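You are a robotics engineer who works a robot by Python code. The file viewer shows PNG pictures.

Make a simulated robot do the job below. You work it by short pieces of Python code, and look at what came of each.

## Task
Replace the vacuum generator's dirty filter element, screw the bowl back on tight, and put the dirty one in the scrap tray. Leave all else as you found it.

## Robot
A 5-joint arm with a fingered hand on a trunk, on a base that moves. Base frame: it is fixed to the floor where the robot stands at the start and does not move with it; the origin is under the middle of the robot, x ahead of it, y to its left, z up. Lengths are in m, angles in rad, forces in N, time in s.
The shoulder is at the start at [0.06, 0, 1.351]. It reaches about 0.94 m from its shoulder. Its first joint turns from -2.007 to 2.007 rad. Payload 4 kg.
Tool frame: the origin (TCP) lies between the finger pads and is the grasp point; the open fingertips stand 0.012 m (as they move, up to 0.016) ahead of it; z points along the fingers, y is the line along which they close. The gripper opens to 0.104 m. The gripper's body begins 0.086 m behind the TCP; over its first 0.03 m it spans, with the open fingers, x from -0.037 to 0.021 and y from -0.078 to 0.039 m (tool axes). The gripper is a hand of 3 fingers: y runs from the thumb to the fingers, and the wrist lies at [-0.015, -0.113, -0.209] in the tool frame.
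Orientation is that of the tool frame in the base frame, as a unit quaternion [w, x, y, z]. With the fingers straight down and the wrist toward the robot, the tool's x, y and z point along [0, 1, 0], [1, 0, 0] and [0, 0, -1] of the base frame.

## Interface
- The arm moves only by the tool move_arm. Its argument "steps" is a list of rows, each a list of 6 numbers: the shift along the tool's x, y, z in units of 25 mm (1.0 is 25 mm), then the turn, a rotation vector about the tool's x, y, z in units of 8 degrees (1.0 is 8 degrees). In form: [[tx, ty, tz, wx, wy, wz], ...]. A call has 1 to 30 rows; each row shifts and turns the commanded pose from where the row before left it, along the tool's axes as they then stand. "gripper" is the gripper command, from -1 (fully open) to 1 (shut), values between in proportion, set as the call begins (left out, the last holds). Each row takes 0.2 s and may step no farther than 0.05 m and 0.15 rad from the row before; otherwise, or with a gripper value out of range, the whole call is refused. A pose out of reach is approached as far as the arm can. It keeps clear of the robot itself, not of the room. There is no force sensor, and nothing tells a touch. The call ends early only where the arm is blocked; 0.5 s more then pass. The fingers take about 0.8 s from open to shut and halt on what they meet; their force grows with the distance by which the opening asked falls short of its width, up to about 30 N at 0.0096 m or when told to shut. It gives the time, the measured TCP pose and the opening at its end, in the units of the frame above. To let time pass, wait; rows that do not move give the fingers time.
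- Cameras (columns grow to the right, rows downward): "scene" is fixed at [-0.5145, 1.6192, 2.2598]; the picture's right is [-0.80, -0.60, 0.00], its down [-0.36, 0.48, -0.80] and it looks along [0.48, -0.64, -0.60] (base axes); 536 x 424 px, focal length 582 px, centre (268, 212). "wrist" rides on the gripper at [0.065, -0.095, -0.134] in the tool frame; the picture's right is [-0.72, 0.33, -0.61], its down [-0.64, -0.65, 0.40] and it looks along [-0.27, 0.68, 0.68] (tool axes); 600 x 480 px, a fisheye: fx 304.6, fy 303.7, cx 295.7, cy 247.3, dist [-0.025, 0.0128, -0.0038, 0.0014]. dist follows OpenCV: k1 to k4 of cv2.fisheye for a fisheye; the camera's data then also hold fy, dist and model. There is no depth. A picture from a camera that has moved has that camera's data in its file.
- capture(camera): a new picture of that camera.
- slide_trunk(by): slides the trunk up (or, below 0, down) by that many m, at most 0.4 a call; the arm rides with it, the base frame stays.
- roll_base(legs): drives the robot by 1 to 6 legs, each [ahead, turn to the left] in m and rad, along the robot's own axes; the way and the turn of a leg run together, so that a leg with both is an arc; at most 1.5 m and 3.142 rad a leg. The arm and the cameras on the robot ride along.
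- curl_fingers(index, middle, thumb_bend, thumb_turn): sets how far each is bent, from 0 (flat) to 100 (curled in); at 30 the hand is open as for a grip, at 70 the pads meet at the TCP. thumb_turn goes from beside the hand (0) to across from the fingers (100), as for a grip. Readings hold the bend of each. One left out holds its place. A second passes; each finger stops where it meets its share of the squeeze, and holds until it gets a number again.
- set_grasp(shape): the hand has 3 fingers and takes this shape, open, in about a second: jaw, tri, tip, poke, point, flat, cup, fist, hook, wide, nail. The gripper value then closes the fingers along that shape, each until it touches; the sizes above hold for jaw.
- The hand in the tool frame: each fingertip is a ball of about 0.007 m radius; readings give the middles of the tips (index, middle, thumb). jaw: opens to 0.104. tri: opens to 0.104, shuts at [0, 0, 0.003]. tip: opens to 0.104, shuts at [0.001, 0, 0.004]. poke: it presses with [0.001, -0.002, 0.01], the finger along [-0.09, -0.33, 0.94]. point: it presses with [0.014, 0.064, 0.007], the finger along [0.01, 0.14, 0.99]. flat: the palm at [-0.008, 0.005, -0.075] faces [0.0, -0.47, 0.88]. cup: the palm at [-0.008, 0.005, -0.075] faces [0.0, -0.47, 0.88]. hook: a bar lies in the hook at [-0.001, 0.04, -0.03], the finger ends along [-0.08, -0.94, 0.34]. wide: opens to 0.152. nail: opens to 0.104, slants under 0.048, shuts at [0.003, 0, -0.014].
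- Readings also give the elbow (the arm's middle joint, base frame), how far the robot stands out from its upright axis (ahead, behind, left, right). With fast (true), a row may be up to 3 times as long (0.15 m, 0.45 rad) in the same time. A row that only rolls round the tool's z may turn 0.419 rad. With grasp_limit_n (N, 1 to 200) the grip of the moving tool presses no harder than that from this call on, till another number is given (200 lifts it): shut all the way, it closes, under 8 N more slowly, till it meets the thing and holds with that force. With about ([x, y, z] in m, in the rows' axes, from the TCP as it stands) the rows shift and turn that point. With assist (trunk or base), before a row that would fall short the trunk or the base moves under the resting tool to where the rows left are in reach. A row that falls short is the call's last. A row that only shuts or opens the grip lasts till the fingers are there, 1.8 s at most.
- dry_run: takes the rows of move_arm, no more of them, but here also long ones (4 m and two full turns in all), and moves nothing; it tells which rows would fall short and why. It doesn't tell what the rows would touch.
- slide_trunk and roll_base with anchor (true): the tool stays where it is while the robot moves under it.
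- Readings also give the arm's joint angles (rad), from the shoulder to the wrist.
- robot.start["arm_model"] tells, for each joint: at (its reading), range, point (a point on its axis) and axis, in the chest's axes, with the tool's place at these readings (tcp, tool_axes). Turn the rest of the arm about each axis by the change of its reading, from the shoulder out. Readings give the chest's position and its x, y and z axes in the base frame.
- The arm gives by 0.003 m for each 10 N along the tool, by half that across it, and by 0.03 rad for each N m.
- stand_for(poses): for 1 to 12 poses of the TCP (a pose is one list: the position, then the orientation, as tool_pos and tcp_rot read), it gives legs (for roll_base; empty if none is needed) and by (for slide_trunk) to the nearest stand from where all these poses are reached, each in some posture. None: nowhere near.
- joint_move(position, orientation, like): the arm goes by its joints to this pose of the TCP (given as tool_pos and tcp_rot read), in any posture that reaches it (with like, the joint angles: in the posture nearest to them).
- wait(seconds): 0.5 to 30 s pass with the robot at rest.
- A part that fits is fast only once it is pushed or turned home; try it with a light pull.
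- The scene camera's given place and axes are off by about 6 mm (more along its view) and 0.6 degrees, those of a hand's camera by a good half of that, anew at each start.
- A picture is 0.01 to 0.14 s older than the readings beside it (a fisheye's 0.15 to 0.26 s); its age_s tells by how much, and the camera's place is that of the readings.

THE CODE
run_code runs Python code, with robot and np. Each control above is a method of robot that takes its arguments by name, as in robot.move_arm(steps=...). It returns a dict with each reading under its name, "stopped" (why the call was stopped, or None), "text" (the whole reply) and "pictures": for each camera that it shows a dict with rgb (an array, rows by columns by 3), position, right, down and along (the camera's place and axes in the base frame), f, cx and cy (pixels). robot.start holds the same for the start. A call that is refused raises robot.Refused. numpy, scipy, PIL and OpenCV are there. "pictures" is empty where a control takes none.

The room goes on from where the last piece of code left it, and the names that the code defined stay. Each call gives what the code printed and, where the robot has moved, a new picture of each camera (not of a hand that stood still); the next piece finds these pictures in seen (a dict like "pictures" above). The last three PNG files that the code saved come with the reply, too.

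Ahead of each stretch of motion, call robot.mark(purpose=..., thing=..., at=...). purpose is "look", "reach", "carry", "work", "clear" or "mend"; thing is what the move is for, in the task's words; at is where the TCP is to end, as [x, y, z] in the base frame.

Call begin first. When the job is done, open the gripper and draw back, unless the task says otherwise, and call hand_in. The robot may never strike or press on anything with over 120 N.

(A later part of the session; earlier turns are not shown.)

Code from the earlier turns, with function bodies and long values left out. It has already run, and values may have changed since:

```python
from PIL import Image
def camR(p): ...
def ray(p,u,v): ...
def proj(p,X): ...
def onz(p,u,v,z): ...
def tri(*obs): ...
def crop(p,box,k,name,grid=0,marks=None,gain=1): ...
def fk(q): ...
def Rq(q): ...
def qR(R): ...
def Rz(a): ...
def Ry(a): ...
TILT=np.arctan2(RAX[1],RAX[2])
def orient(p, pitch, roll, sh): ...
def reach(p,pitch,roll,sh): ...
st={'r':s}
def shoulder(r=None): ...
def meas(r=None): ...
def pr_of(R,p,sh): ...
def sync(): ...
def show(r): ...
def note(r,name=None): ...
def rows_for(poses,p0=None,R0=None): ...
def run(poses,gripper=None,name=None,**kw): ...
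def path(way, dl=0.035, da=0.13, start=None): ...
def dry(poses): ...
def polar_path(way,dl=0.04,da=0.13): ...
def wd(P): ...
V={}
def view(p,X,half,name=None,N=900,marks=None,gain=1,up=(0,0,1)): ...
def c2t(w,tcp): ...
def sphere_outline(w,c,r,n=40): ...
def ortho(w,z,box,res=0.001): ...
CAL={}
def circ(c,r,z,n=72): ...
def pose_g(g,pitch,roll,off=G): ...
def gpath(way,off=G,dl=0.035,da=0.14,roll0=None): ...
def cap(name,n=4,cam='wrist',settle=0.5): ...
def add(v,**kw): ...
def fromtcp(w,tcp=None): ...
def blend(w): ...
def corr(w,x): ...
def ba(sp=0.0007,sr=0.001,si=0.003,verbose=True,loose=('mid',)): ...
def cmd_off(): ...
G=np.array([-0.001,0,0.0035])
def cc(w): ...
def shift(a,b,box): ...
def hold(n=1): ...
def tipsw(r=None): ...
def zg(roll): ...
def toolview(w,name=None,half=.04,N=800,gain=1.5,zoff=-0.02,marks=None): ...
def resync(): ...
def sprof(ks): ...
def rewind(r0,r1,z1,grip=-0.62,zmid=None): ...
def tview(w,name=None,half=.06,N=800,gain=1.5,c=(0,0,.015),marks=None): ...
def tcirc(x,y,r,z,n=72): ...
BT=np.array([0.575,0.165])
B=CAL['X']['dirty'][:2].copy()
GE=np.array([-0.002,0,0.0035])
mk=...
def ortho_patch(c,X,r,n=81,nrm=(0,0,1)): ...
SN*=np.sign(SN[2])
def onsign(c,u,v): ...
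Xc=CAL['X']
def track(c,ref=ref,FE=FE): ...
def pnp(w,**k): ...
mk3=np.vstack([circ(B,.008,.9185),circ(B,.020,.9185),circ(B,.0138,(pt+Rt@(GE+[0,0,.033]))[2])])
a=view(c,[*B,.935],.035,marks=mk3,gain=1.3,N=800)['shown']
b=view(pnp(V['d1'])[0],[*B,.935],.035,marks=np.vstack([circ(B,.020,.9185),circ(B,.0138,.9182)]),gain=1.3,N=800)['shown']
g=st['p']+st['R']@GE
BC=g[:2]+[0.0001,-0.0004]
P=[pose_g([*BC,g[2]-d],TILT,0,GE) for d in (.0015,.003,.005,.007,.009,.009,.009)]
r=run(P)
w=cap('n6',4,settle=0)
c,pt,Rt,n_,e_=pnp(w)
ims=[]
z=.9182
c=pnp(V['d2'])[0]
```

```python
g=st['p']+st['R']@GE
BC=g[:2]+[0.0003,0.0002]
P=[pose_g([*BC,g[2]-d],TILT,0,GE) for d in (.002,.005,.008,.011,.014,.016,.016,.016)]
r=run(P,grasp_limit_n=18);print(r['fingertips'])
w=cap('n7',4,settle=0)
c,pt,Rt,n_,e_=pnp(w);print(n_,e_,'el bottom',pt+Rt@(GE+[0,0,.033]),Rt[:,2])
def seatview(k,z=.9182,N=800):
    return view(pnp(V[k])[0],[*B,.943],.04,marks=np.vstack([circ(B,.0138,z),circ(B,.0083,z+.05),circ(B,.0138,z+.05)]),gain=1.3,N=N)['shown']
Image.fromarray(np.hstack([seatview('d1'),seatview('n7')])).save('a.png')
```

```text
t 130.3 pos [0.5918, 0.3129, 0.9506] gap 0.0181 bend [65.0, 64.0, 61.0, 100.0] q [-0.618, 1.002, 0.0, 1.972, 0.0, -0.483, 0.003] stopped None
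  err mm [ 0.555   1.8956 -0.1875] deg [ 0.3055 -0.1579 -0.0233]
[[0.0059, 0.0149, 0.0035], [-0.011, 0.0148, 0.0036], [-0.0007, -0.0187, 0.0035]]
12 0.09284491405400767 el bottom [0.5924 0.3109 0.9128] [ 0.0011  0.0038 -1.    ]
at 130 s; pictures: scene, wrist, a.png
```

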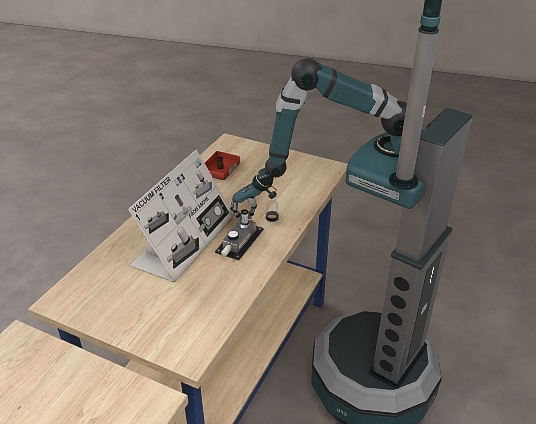

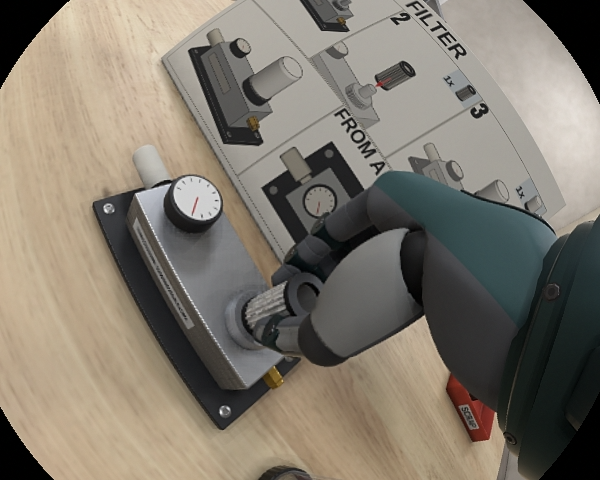

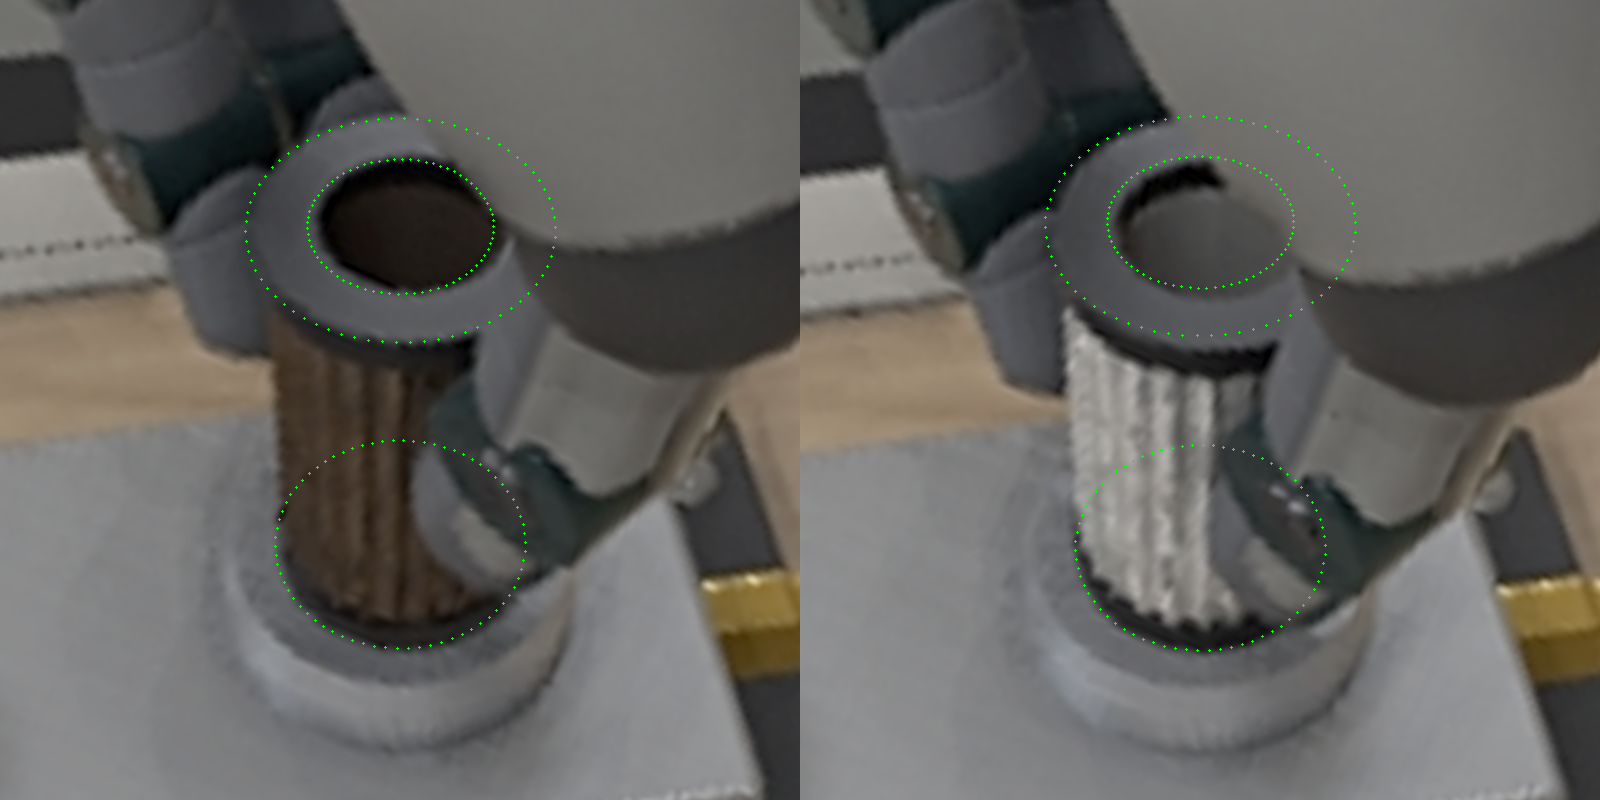

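```python
robot.mark(purpose='clear',thing='new filter element',at=[float(B[0]),float(B[1]),1.0])
r=run(hold(3),gripper=-0.1)
resync()
BT2=BT+[0,0.0008]
P=gpath([([*B,0.992],TILT,0),([.588,.275,1.002],TILT,0),([.578,.19,0.985],TILT,0),([*BT2,0.96],TILT,0),([*BT2,0.925],TILT,0)],off=G,dl=0.03)
P+=[pose_g([*BT2,z],TILT,0,G) for z in (.917,.9145,.9145,.9145)]
r=run(P[:2])
robot.mark(purpose='reach',thing='bowl',at=[float(x) for x in P[-1][0]])
r=run(P[2:],gripper=-0.5)
w=cap('m0',4,settle=0)
Image.fromarray(np.hstack([tview(V['k3'])['rgb'],tview(w)['rgb']])).save('a.png')
mk3=np.vstack([circ(B,.0138,.9682),circ(B,.0083,.9682),circ(B,.0138,.9182)])
FE3=[(Xc['b_fr'],.011,(0,0,1)),(Xc['b_fl'],.011,(0,0,1)),(Xc['b_br'],.011,(0,0,1)),(Xc['gauge'],.014,(0,0,1)),(Xc['c_fr'],.006,(0,0,1))]
k3c=CAL['cams']['k3'];FE3+=[(onsign(k3c,*uv),.018,SN) for uv in [(289,150),(310,124),(338,107),(245,15),(290,10),(400,28)]]
c,pt,Rt,n_,e_=pnp(w,ref=k3c,FE=FE3);print(n_,e_,pt,pnp(V['k3'],ref=k3c,FE=FE3)[1])
Image.fromarray(np.hstack([view(x,[*B,.94],.045,marks=mk3,gain=1.4,N=800)['shown'] for x in (k3c,c)])).save('b.png')
```

```text
t 131.9 pos [0.591, 0.3109, 0.9509] gap 0.0581 bend [48.0, 48.0, 48.0, 100.0] q [-0.618, 1.002, 0.0, 1.974, 0.0, -0.483, 0.003] stopped None
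  err mm [-0.245  -0.1044  0.1125] deg [ 0.3055 -0.1579 -0.0233]
t 132.8 pos [0.5914, 0.3097, 0.9941] gap 0.0577 bend [48.0, 48.0, 48.0, 100.0] q [-0.614, 0.874, 0.0, 2.04, 0.0, -0.422, 0.0] stopped None
  err mm [-0.865  -0.5624 -1.4   ] deg [ 0.1508 -0.2072 -0.001 ]
t 135.5 pos [0.5722, 0.1676, 0.9174] gap 0.0789 bend [40.0, 40.0, 39.0, 99.0] q [-0.367, 1.065, 0.0, 2.187, 0.0, -0.759, 0.003] stopped None
  err mm [-2.4447  0.8652 -0.6   ] deg [ 0.283  -0.1952 -0.0332]
11 0.04882437254383764 [0.5726 0.1667 0.9163] [0.5738 0.1664 0.9184]
at 136 s; pictures: scene, wrist, a.png, b.png
```

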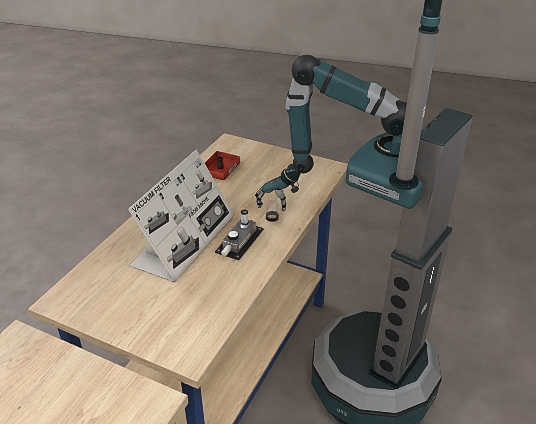

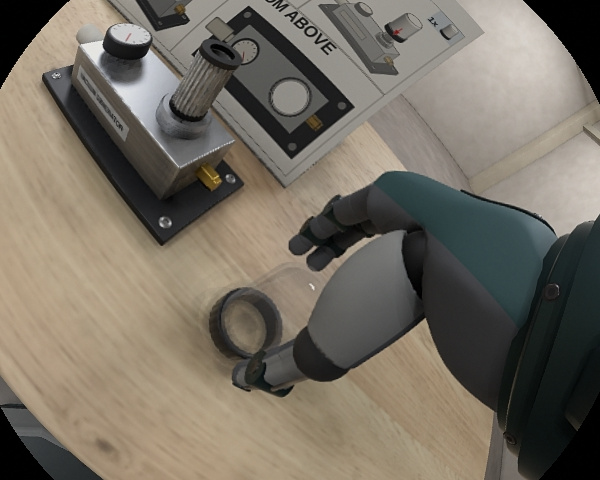

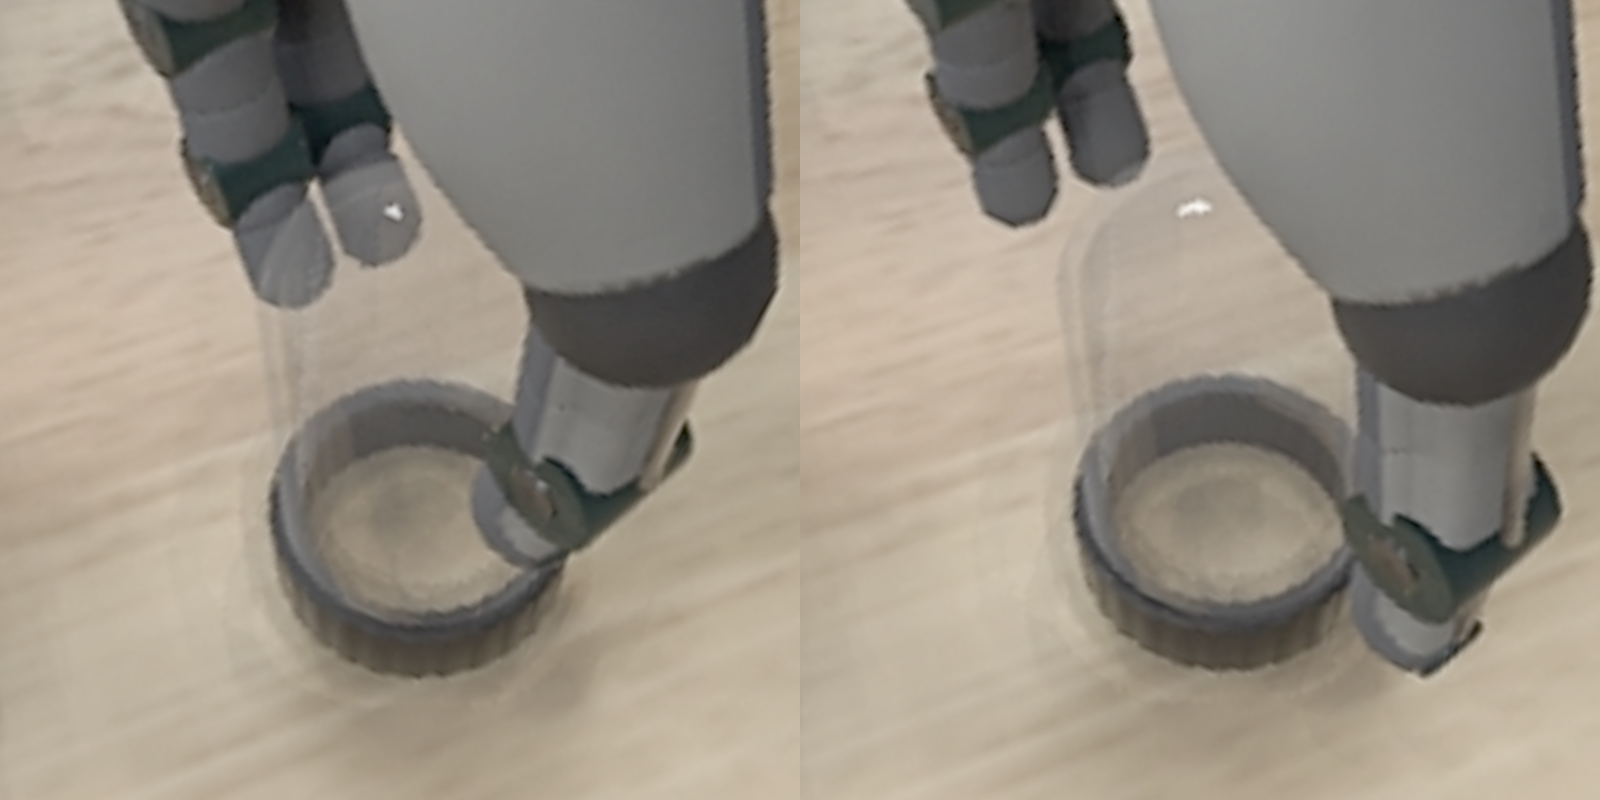

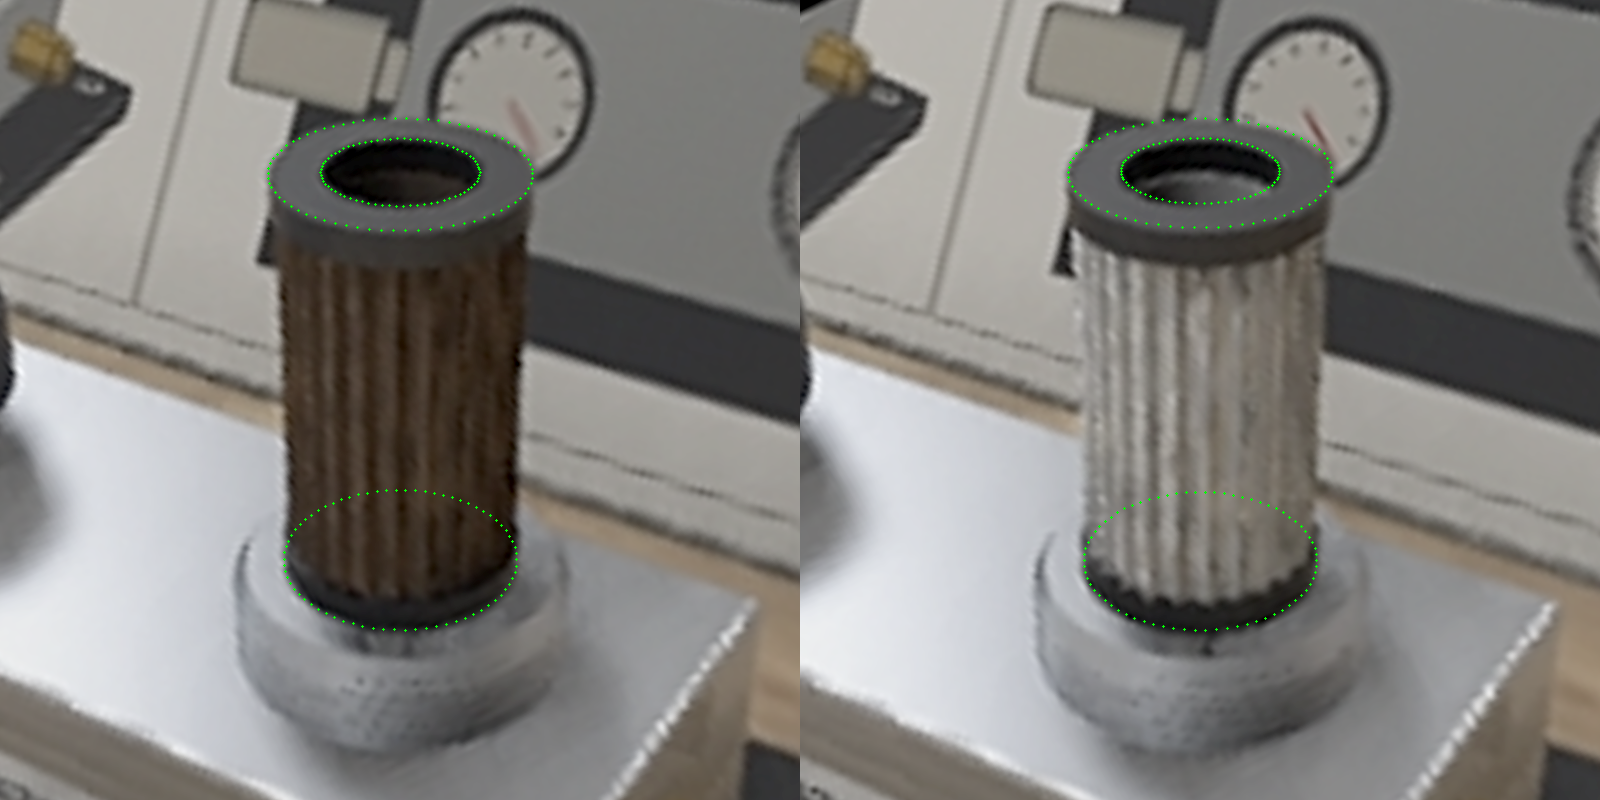

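```python
resync()
pp=pose_g([BT[0]+.0008,BT[1]+.0005,0.9155],TILT,0,G)
r=run([pp],gripper=1.0,grasp_limit_n=12)
r=run(hold(3));print(r['fingertips'])
w=cap('m1',3,settle=0)
if 0.034<r['finger_gap']<0.047:
    resync()
    P=gpath([([*BT,0.925],TILT,0),([*BT,0.98],TILT,0),([.580,.205,1.03],TILT,0),([.590,.28,1.044],TILT,0)],off=G,dl=0.033)
    P+=[pose_g([*B,z],TILT,0,G) for z in (1.042,1.035,1.031,1.031,1.031)]
    robot.mark(purpose='carry',thing='bowl',at=[float(B[0]),float(B[1]),0.973])
    r=run(P);print(r['fingertips'])
    w=cap('m2',4,settle=0)
    c,pt,Rt,n_,e_=pnp(w);print(n_,e_,pt,Rt[:,2])
    Image.fromarray(np.hstack([tview(V['k2'])['rgb'],tview(w)['rgb']])).save('a.png')
    mk3=np.vstack([circ(B,.0257,pt[2]-.0565),circ(B,.0257,pt[2]-.0435),circ(B,.0138,.9682)])
    view(c,[*B,.97],.05,'b.png',marks=mk3,gain=1.4,N=900)
```

```text
t 136.2 pos [0.5764, 0.1666, 0.9185] gap 0.0675 bend [45.0, 45.0, 43.0, 99.0] q [-0.363, 1.063, 0.0, 2.183, 0.0, -0.754, 0.0] stopped None
  err mm [ 0.954   0.1647 -0.5   ] deg [ 0.1886 -0.1303 -0.1124]
t 137.4 pos [0.5763, 0.1665, 0.9186] gap 0.04 bend [56.0, 56.0, 52.0, 100.0] q [-0.363, 1.061, 0.0, 2.183, 0.0, -0.754, 0.0] stopped None
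  err mm [ 0.854   0.0647 -0.4   ] deg [ 0.1886 -0.1303 -0.1124]
[[0.0063, 0.0249, 0.0039], [-0.0111, 0.0242, 0.0045], [0.0005, -0.0321, 0.0031]]
t 140.2 pos [0.5929, 0.3104, 1.0342] gap 0.0371 bend [57.0, 56.0, 55.0, 100.0] q [-0.614, 0.761, 0.0, 2.08, 0.0, -0.353, 0.0] stopped None
  err mm [ 0.635   0.1376 -0.3   ] deg [ 0.2525 -0.2599 -0.001 ]
[[0.0058, 0.0236, 0.0043], [-0.0111, 0.0242, 0.0045], [0.0003, -0.03, 0.003]]
12 0.08200361840669086 [0.592  0.31   1.0337] [ 0.0053  0.0049 -1.    ]
at 140 s; pictures: scene, wrist, a.png, b.png
```

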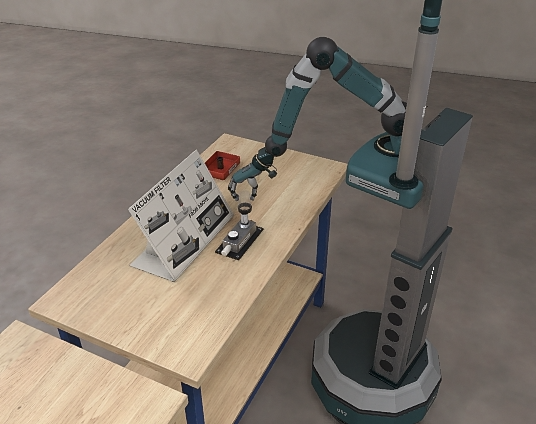

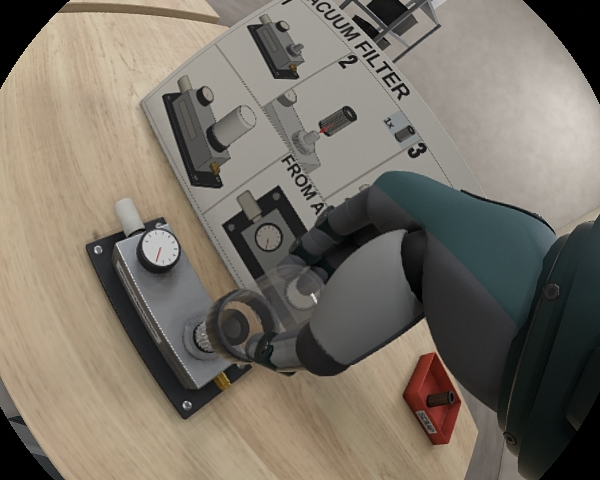

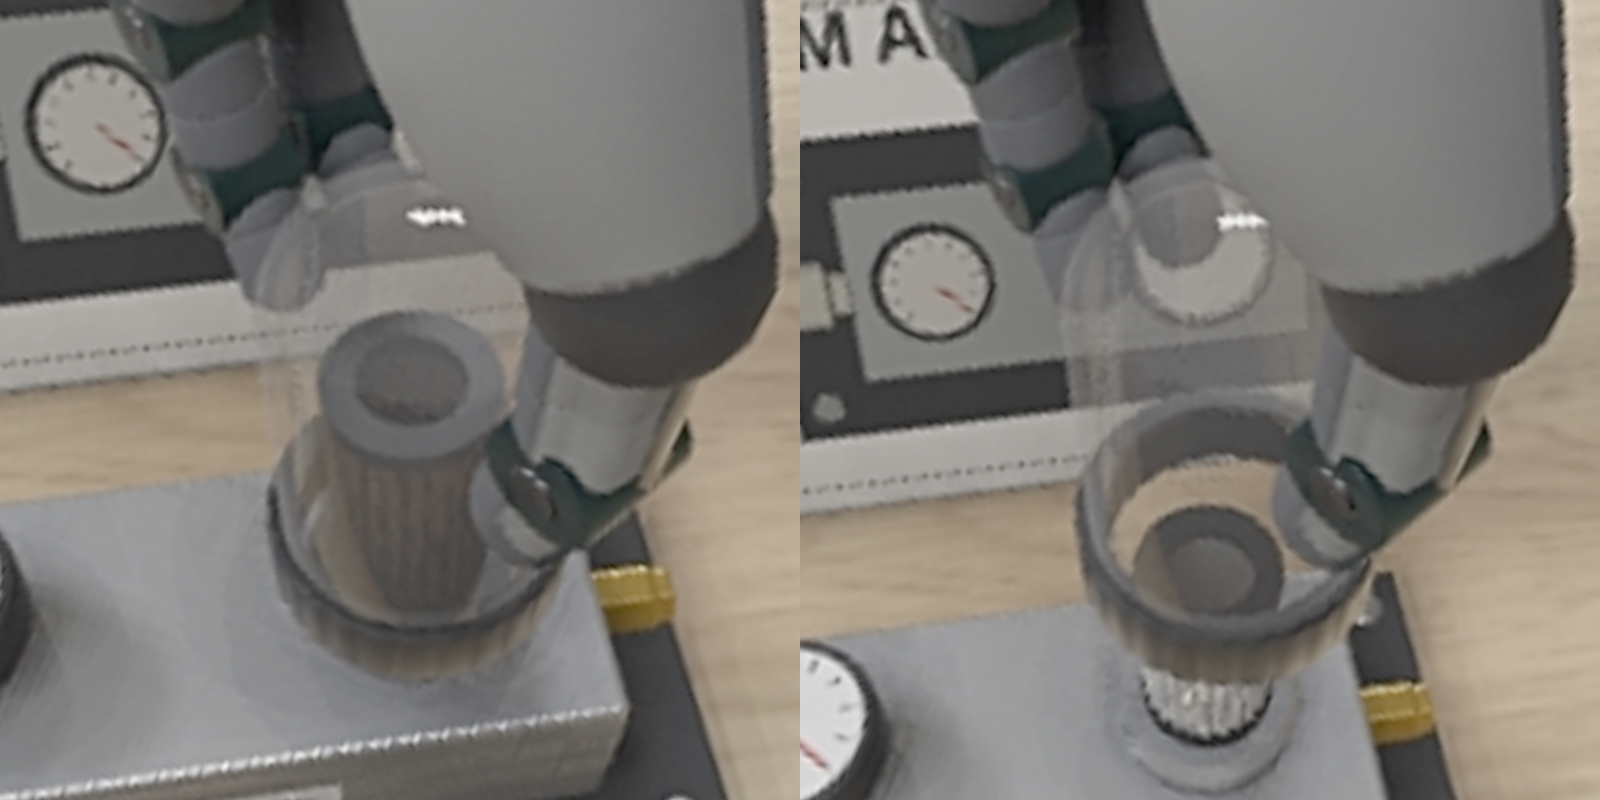

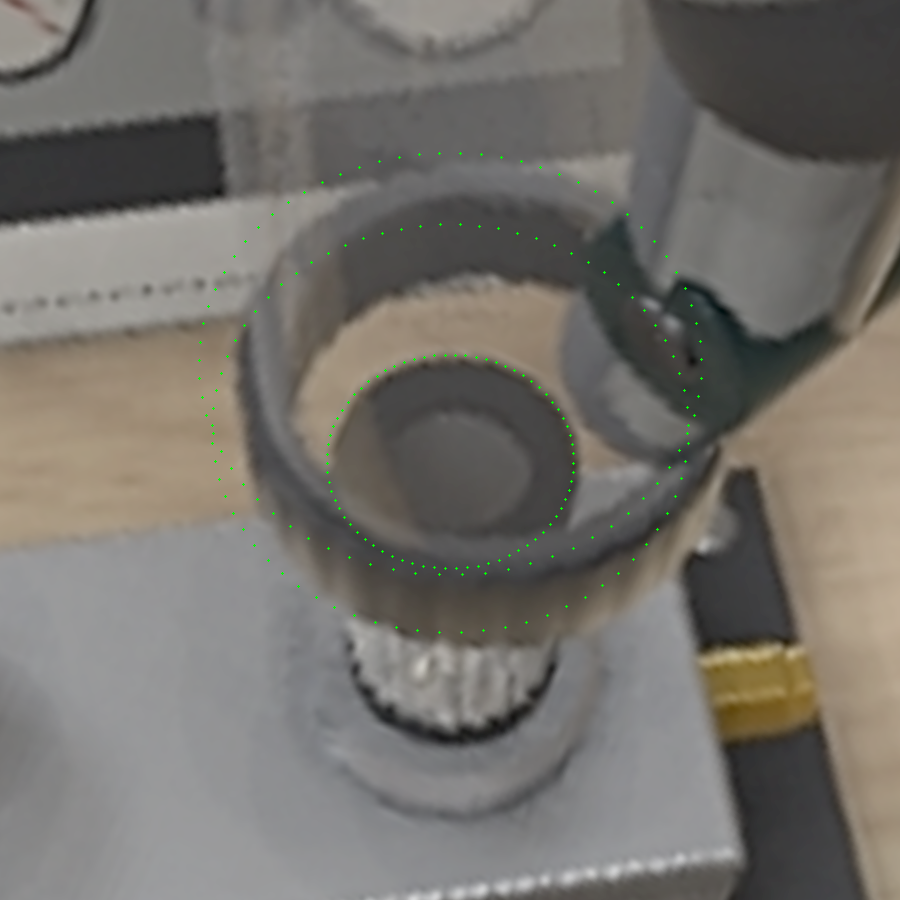

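```python
resync()
g=st['p']+st['R']@G;print(g)
BC=g[:2]+[0.0002,0.0026]
P=[pose_g([*BC,z],TILT,0,G) for z in (1.027,1.015,1.0,0.987,0.979,0.9765,0.9765,0.9765)]
r=run(P);print(r['fingertips'])
w=cap('m3',4,settle=0)
c,pt,Rt,n_,e_=pnp(w);print(n_,e_,pt,Rt[:,2])
def collarview(k,dz,N=800):
    return view(pnp(V[k])[0],[*B,.945],.045,marks=np.vstack([circ(B,.0255,.9155+dz),circ(B,.0255,.9285+dz),circ(B,.0225,.985+dz)]),gain=1.4,N=N)['shown']
Image.fromarray(np.hstack([collarview('k1',0),collarview('m3',pt[2]-.9733)])).save('a.png')
```

```text
[0.5926 0.3094 1.0316]
t 141.9 pos [0.5921, 0.3135, 0.9801] gap 0.0372 bend [57.0, 56.0, 55.0, 100.0] q [-0.62, 0.92, 0.0, 2.011, 0.0, -0.438, 0.005] stopped None
  err mm [-0.0975  0.6832  0.1   ] deg [ 0.3579 -0.0556 -0.0913]
[[0.0058, 0.0236, 0.0043], [-0.0111, 0.0242, 0.0045], [0.0003, -0.03, 0.003]]
12 0.04394121100700706 [0.5913 0.3131 0.9793] [ 0.002   0.0058 -1.    ]
at 142 s; pictures: scene, wrist, a.png
```

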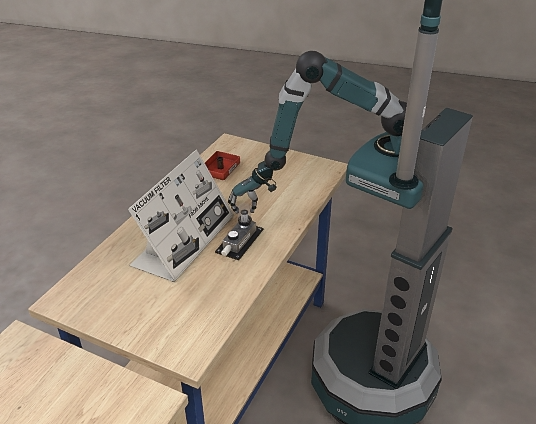

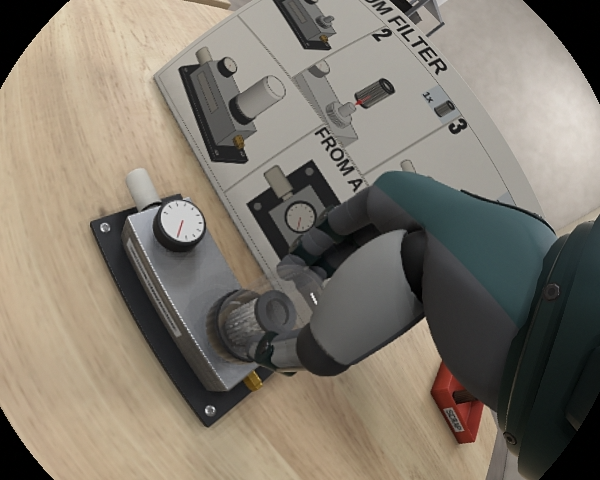

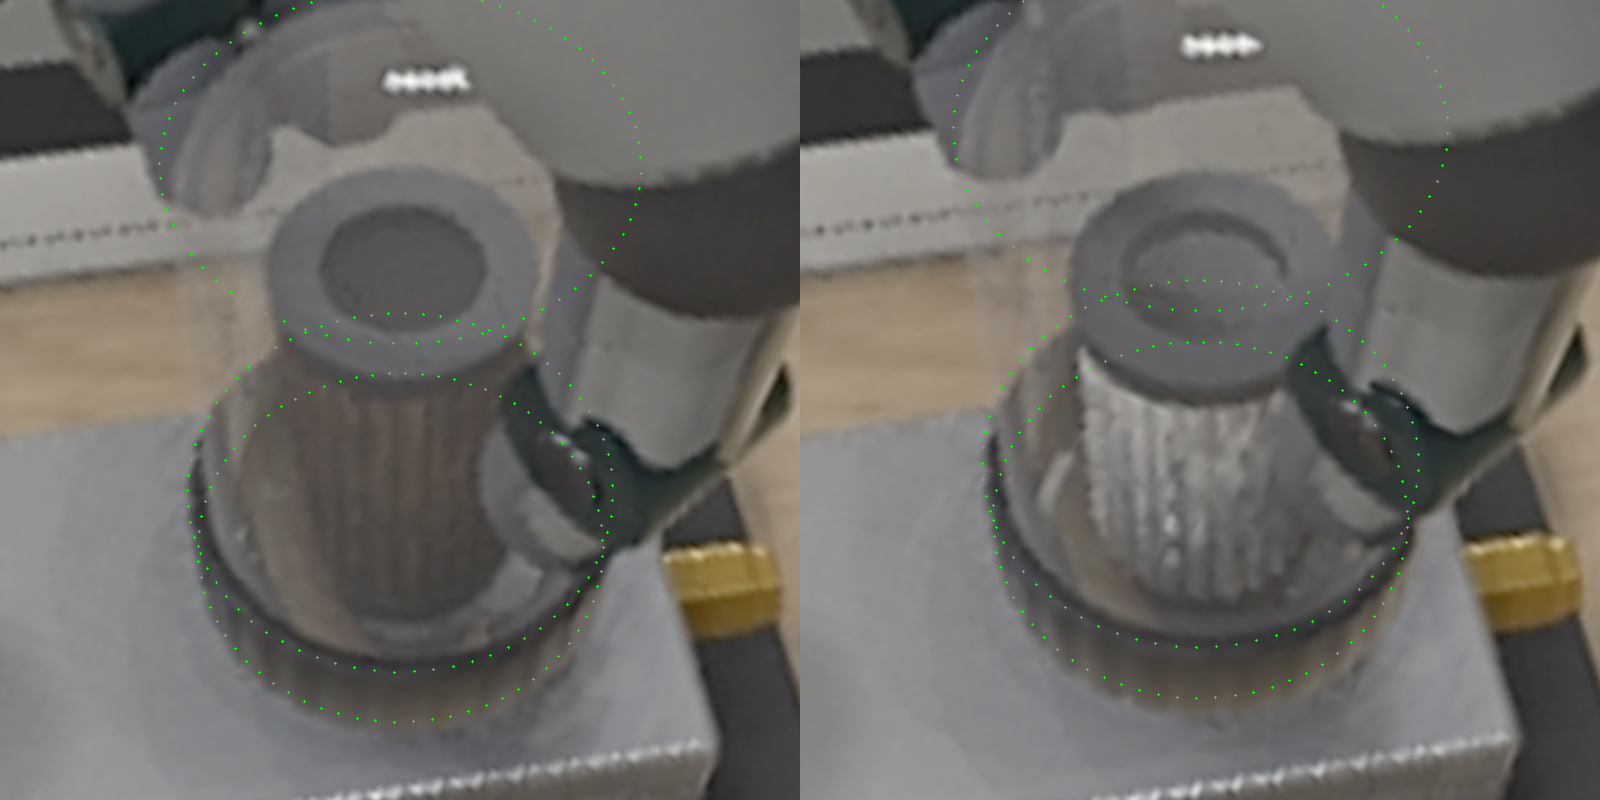

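```python
g=st['p']+st['R']@G
BC=g[:2]+[0.0009,-0.0001]
P=[pose_g([*BC,z],TILT,0,G) for z in (.9755,.9735,.9715,.970,.969,.969,.969)]
r=run(P);print(r['fingertips'])
w=cap('m4',4,settle=0);sc=cap('s_m4',4,'scene',settle=0)
c,pt,Rt,n_,e_=pnp(w);print(n_,e_,pt,Rt[:,2])
Image.fromarray(np.hstack([collarview('k1',0),collarview('m4',0)])).save('a.png')
sprof(['s_k0','s_m4'])
```

```text
t 143.4 pos [0.5927, 0.3145, 0.9737] gap 0.0368 bend [57.0, 56.0, 55.0, 100.0] q [-0.62, 0.941, 0.0, 1.998, 0.0, -0.449, 0.003] stopped None
  err mm [-0.3986  1.7824  1.2   ] deg [ 0.3053 -0.1576 -0.0128]
[[0.0058, 0.0236, 0.0043], [-0.0111, 0.0242, 0.0045], [0.0003, -0.03, 0.003]]
12 0.033290921279903074 [0.5924 0.3138 0.9719] [ 0.0028  0.0058 -1.    ]
s_k0 [ 90  91  88  90  91  26  19 112 107  89 107]
s_m4 [178 172 153 120  66  24  18 105 101  83 102]
at 143 s; pictures: scene, wrist, a.png, b.png
```

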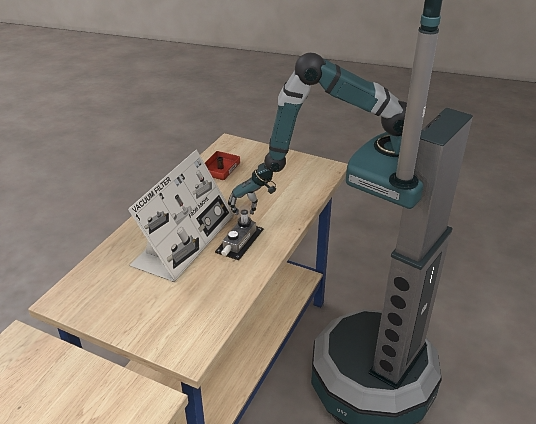

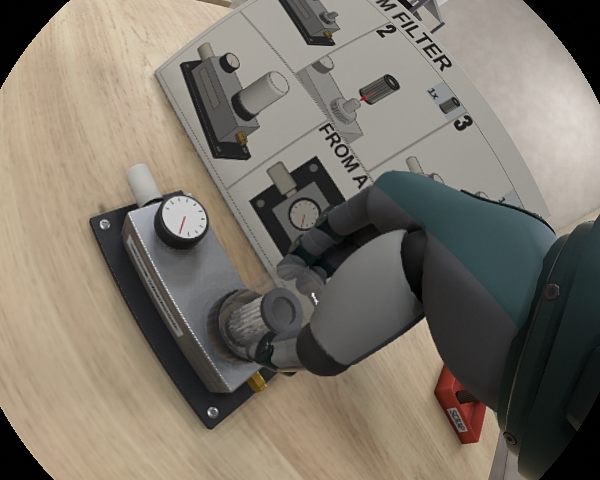

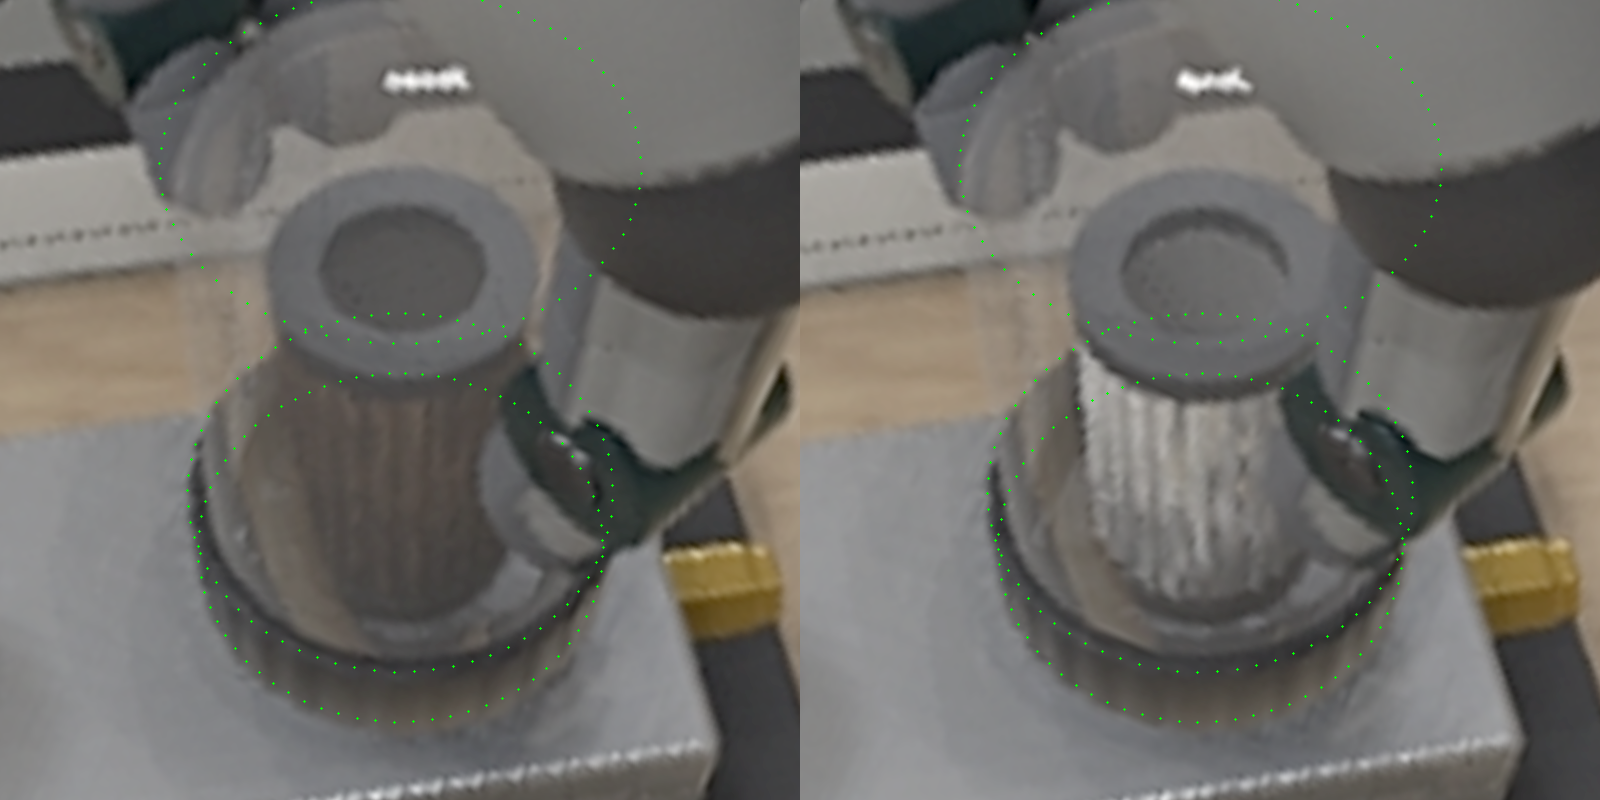

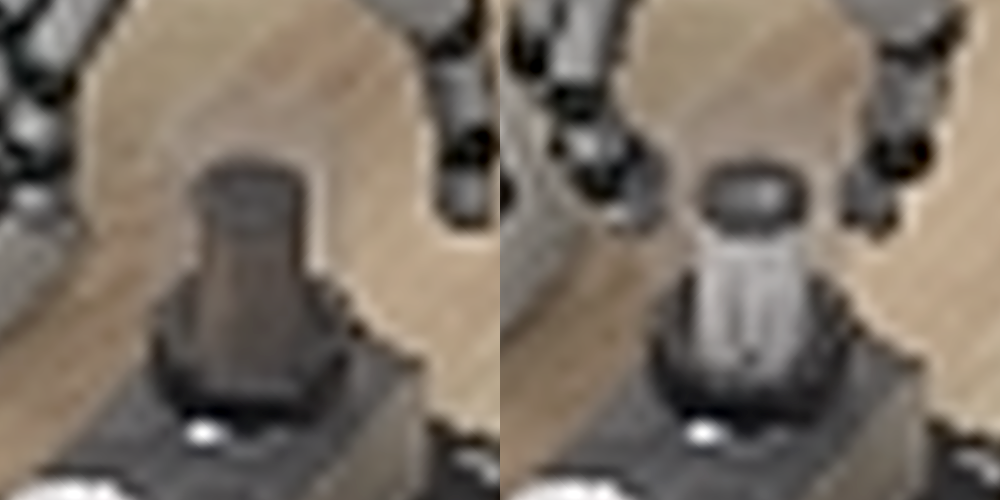

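```python
B=np.array([.5928,.3099]);ZG=0.9635
robot.mark(purpose='reach',thing='bowl, to screw it on',at=[float(x) for x in pose_g([*B,ZG],0,-2.93,G)[0]])
r=run(hold(3),gripper=-0.62)
resync()
P=gpath([([*B,0.967],0.12,-0.45),([*B,0.965],0,-1.0),([*B,ZG],0,-2.93)],off=G,da=0.145);P+=P[-1:]
print(len(P))
tp=np.array(st['r']['fingertips'])
print(np.round([[np.linalg.norm((p+R@t)[:2]-B) for t in tp] for p,R in P[:10]],3))
r=run(P)
w=cap('p0o',3,settle=0);sc=cap('s_p0o',3,'scene',settle=0)
r=run(hold(1),gripper=1.0,grasp_limit_n=6);r=run(hold(3));print(r['fingertips']);print(tipsw())
w=cap('p0',3,settle=0);sc=cap('s_p0',3,'scene',settle=0)
Image.fromarray(np.hstack([toolview(V['p0o'])['rgb'],toolview(w)['rgb']])).save('a.png')
sprof(['s_m4','s_p0o','s_p0'])
```

```text
t 145.0 pos [0.5926, 0.3143, 0.9734] gap 0.0835 bend [38.0, 37.0, 38.0, 99.0] q [-0.62, 0.941, 0.0, 1.998, 0.0, -0.447, 0.003] stopped None
  err mm [-0.4986  1.5824  0.9   ] deg [ 0.2561 -0.0033 -0.0128]
26
[[0.051 0.052 0.048]
 [0.05  0.051 0.047]
 [0.048 0.05  0.046]
 [0.045 0.047 0.044]
 [0.043 0.044 0.042]
 [0.042 0.044 0.041]
 [0.041 0.043 0.041]
 [0.041 0.042 0.04 ]
 [0.04  0.042 0.039]
 [0.04  0.041 0.039]]
t 150.4 pos [0.5921, 0.3082, 0.9652] gap 0.0835 bend [38.0, 37.0, 38.0, 99.0] q [-0.686, 0.977, 0.0, 1.745, 0.0, 0.414, -2.932] stopped None
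  err mm [ 0.7191  0.15   -1.0953] deg [ 0.2484 -0.2857  0.2028]
t 151.9 pos [0.5916, 0.3082, 0.9654] gap 0.0585 bend [48.0, 49.0, 47.0, 100.0] q [-0.686, 0.977, 0.0, 1.745, 0.0, 0.415, -2.929] stopped None
  err mm [ 0.2191  0.15   -0.8953] deg [ 0.132  -0.1293 -0.0772]
t 152.7 pos [0.5917, 0.3083, 0.9655] gap 0.0571 bend [49.0, 49.0, 47.0, 100.0] q [-0.686, 0.977, 0.0, 1.744, 0.0, 0.419, -2.927] stopped None
  err mm [ 0.3191  0.25   -0.7953] deg [ 0.132  -0.1293 -0.0772]
[[0.0056, 0.0346, 0.0045], [-0.0107, 0.0337, 0.0047], [-0.0001, -0.0378, 0.0033]]
[[   0.0273 -139.2124    0.941 ]
 [   0.0275 -173.8231    0.9414]
 [   0.0304   25.4409    0.9857]]
s_m4 [178 172 153 120  66  24  18 105 101  83 102]
s_p0o [170 165 147 114  68  23  17 103 101  83 101]
s_p0 [170 164 147 115  70  23  17 103 100  84 101]
at 153 s; pictures: scene, wrist, a.png, b.png
```

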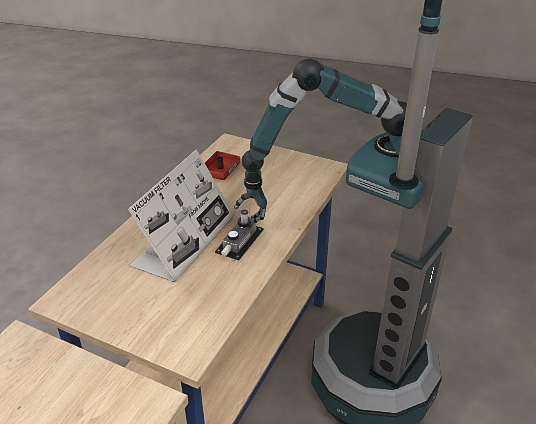

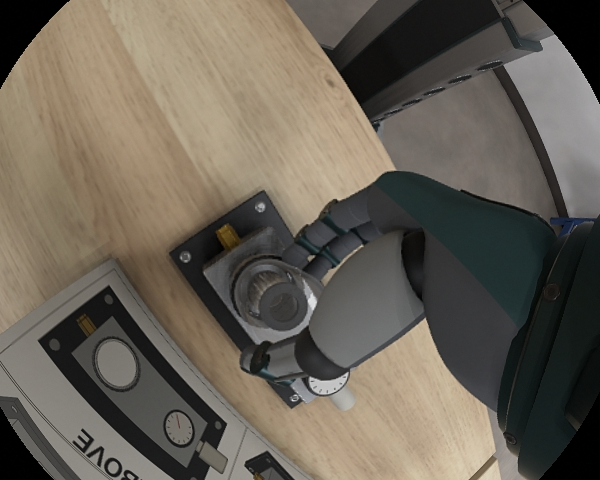

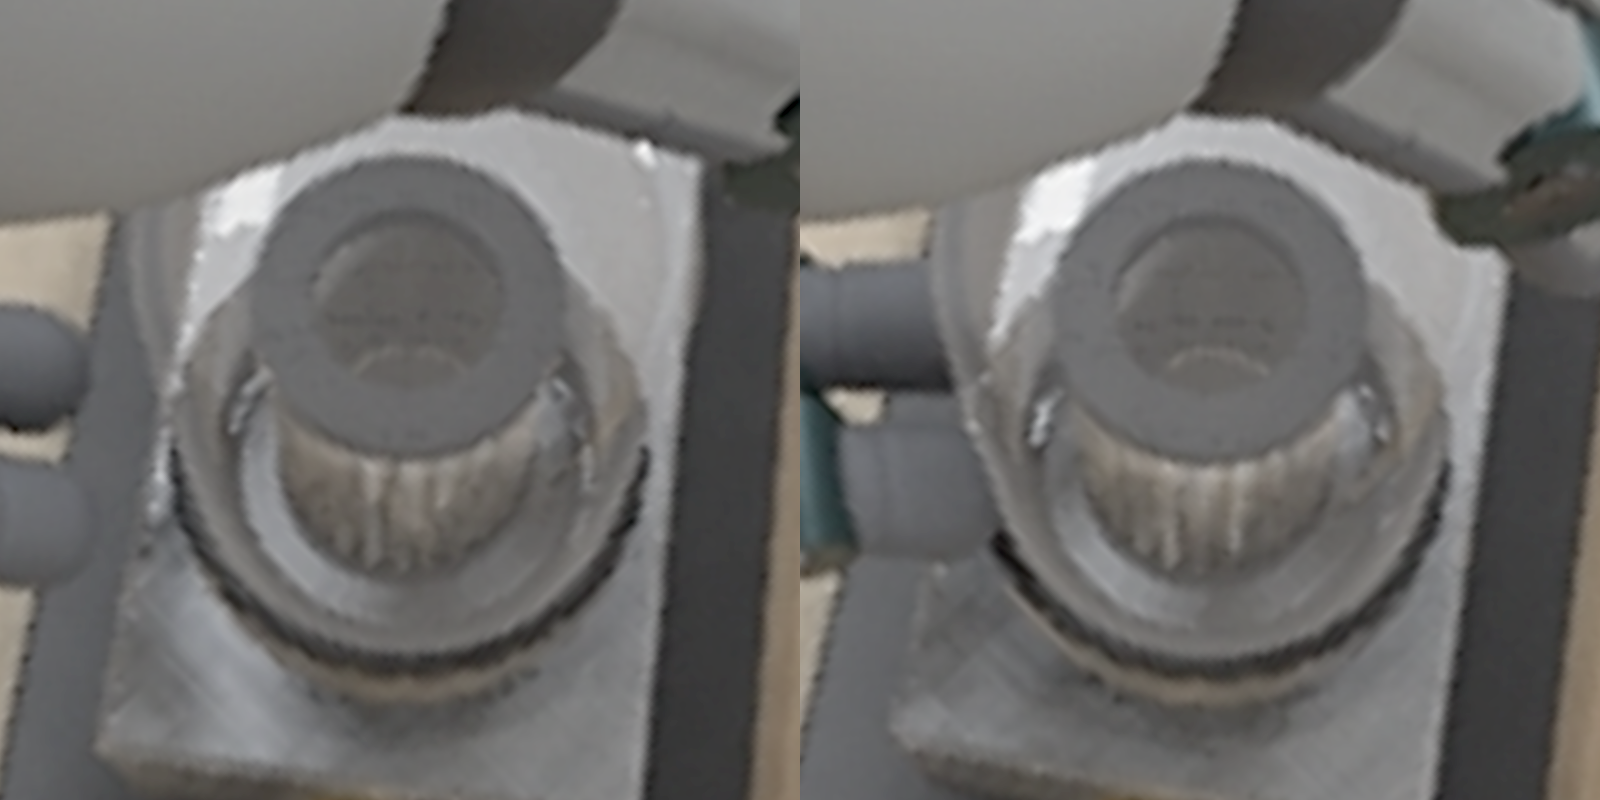

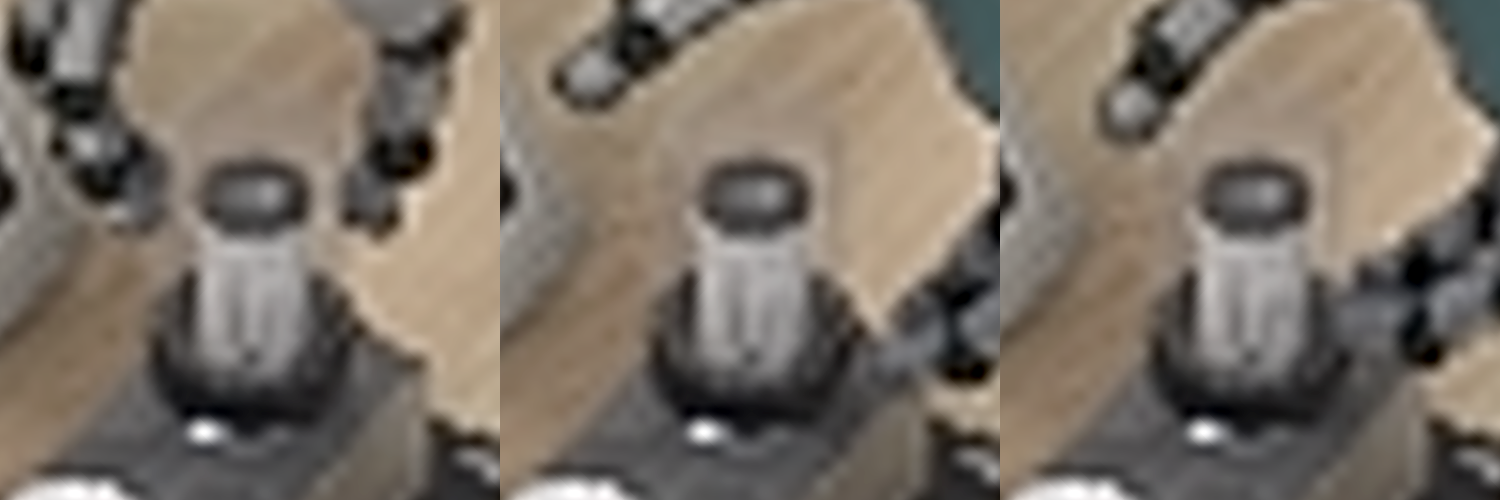

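```python
resync();PITCH=0.003
def zc(roll): return ZG-PITCH*(roll+2.93)/(2*np.pi)
P=gpath([([*B,zc(-2.5)-.001],0,-2.5),([*B,zc(0)-.001],0,0.0)],off=G,da=0.14);P+=P[-1:]
robot.mark(purpose='work',thing='screw the bowl on',at=[float(x) for x in pose_g([*B,zc(2.93)],0,2.93,G)[0]])
r=run(P,grasp_limit_n=8);print(r['fingertips']);print(tipsw())
w=cap('p1',3,settle=0);sc=cap('s_p1',3,'scene',settle=0)
Image.fromarray(np.hstack([toolview(V['i1'])['rgb'],toolview(w)['rgb']])).save('a.png')
sprof(['s_p0','s_p1','s_i1'])
```

```text
t 157.8 pos [0.596, 0.3112, 0.9643] gap 0.0546 bend [50.0, 50.0, 49.0, 100.0] q [-0.614, 1.105, 0.0, 1.433, 0.0, 0.593, 0.007] stopped None
  err mm [ 2.0577 -0.7326  0.4037] deg [ 0.3447 -0.4496 -0.4566]
[[0.0058, 0.0326, 0.0039], [-0.0121, 0.0332, 0.0036], [-0.0001, -0.0378, 0.0033]]
[[   0.0277   45.299     0.9418]
 [   0.0308   10.1158    0.9417]
 [   0.029  -143.474     0.9841]]
s_p0 [170 164 147 115  70  23  17 103 100  84 101]
s_p1 [180 174 160 118  84  25  24  50 112  84  97]
s_i1 [ 90  90  90  88  86  31  29  54 119  91 105]
at 158 s; pictures: scene, wrist, a.png, b.png
```

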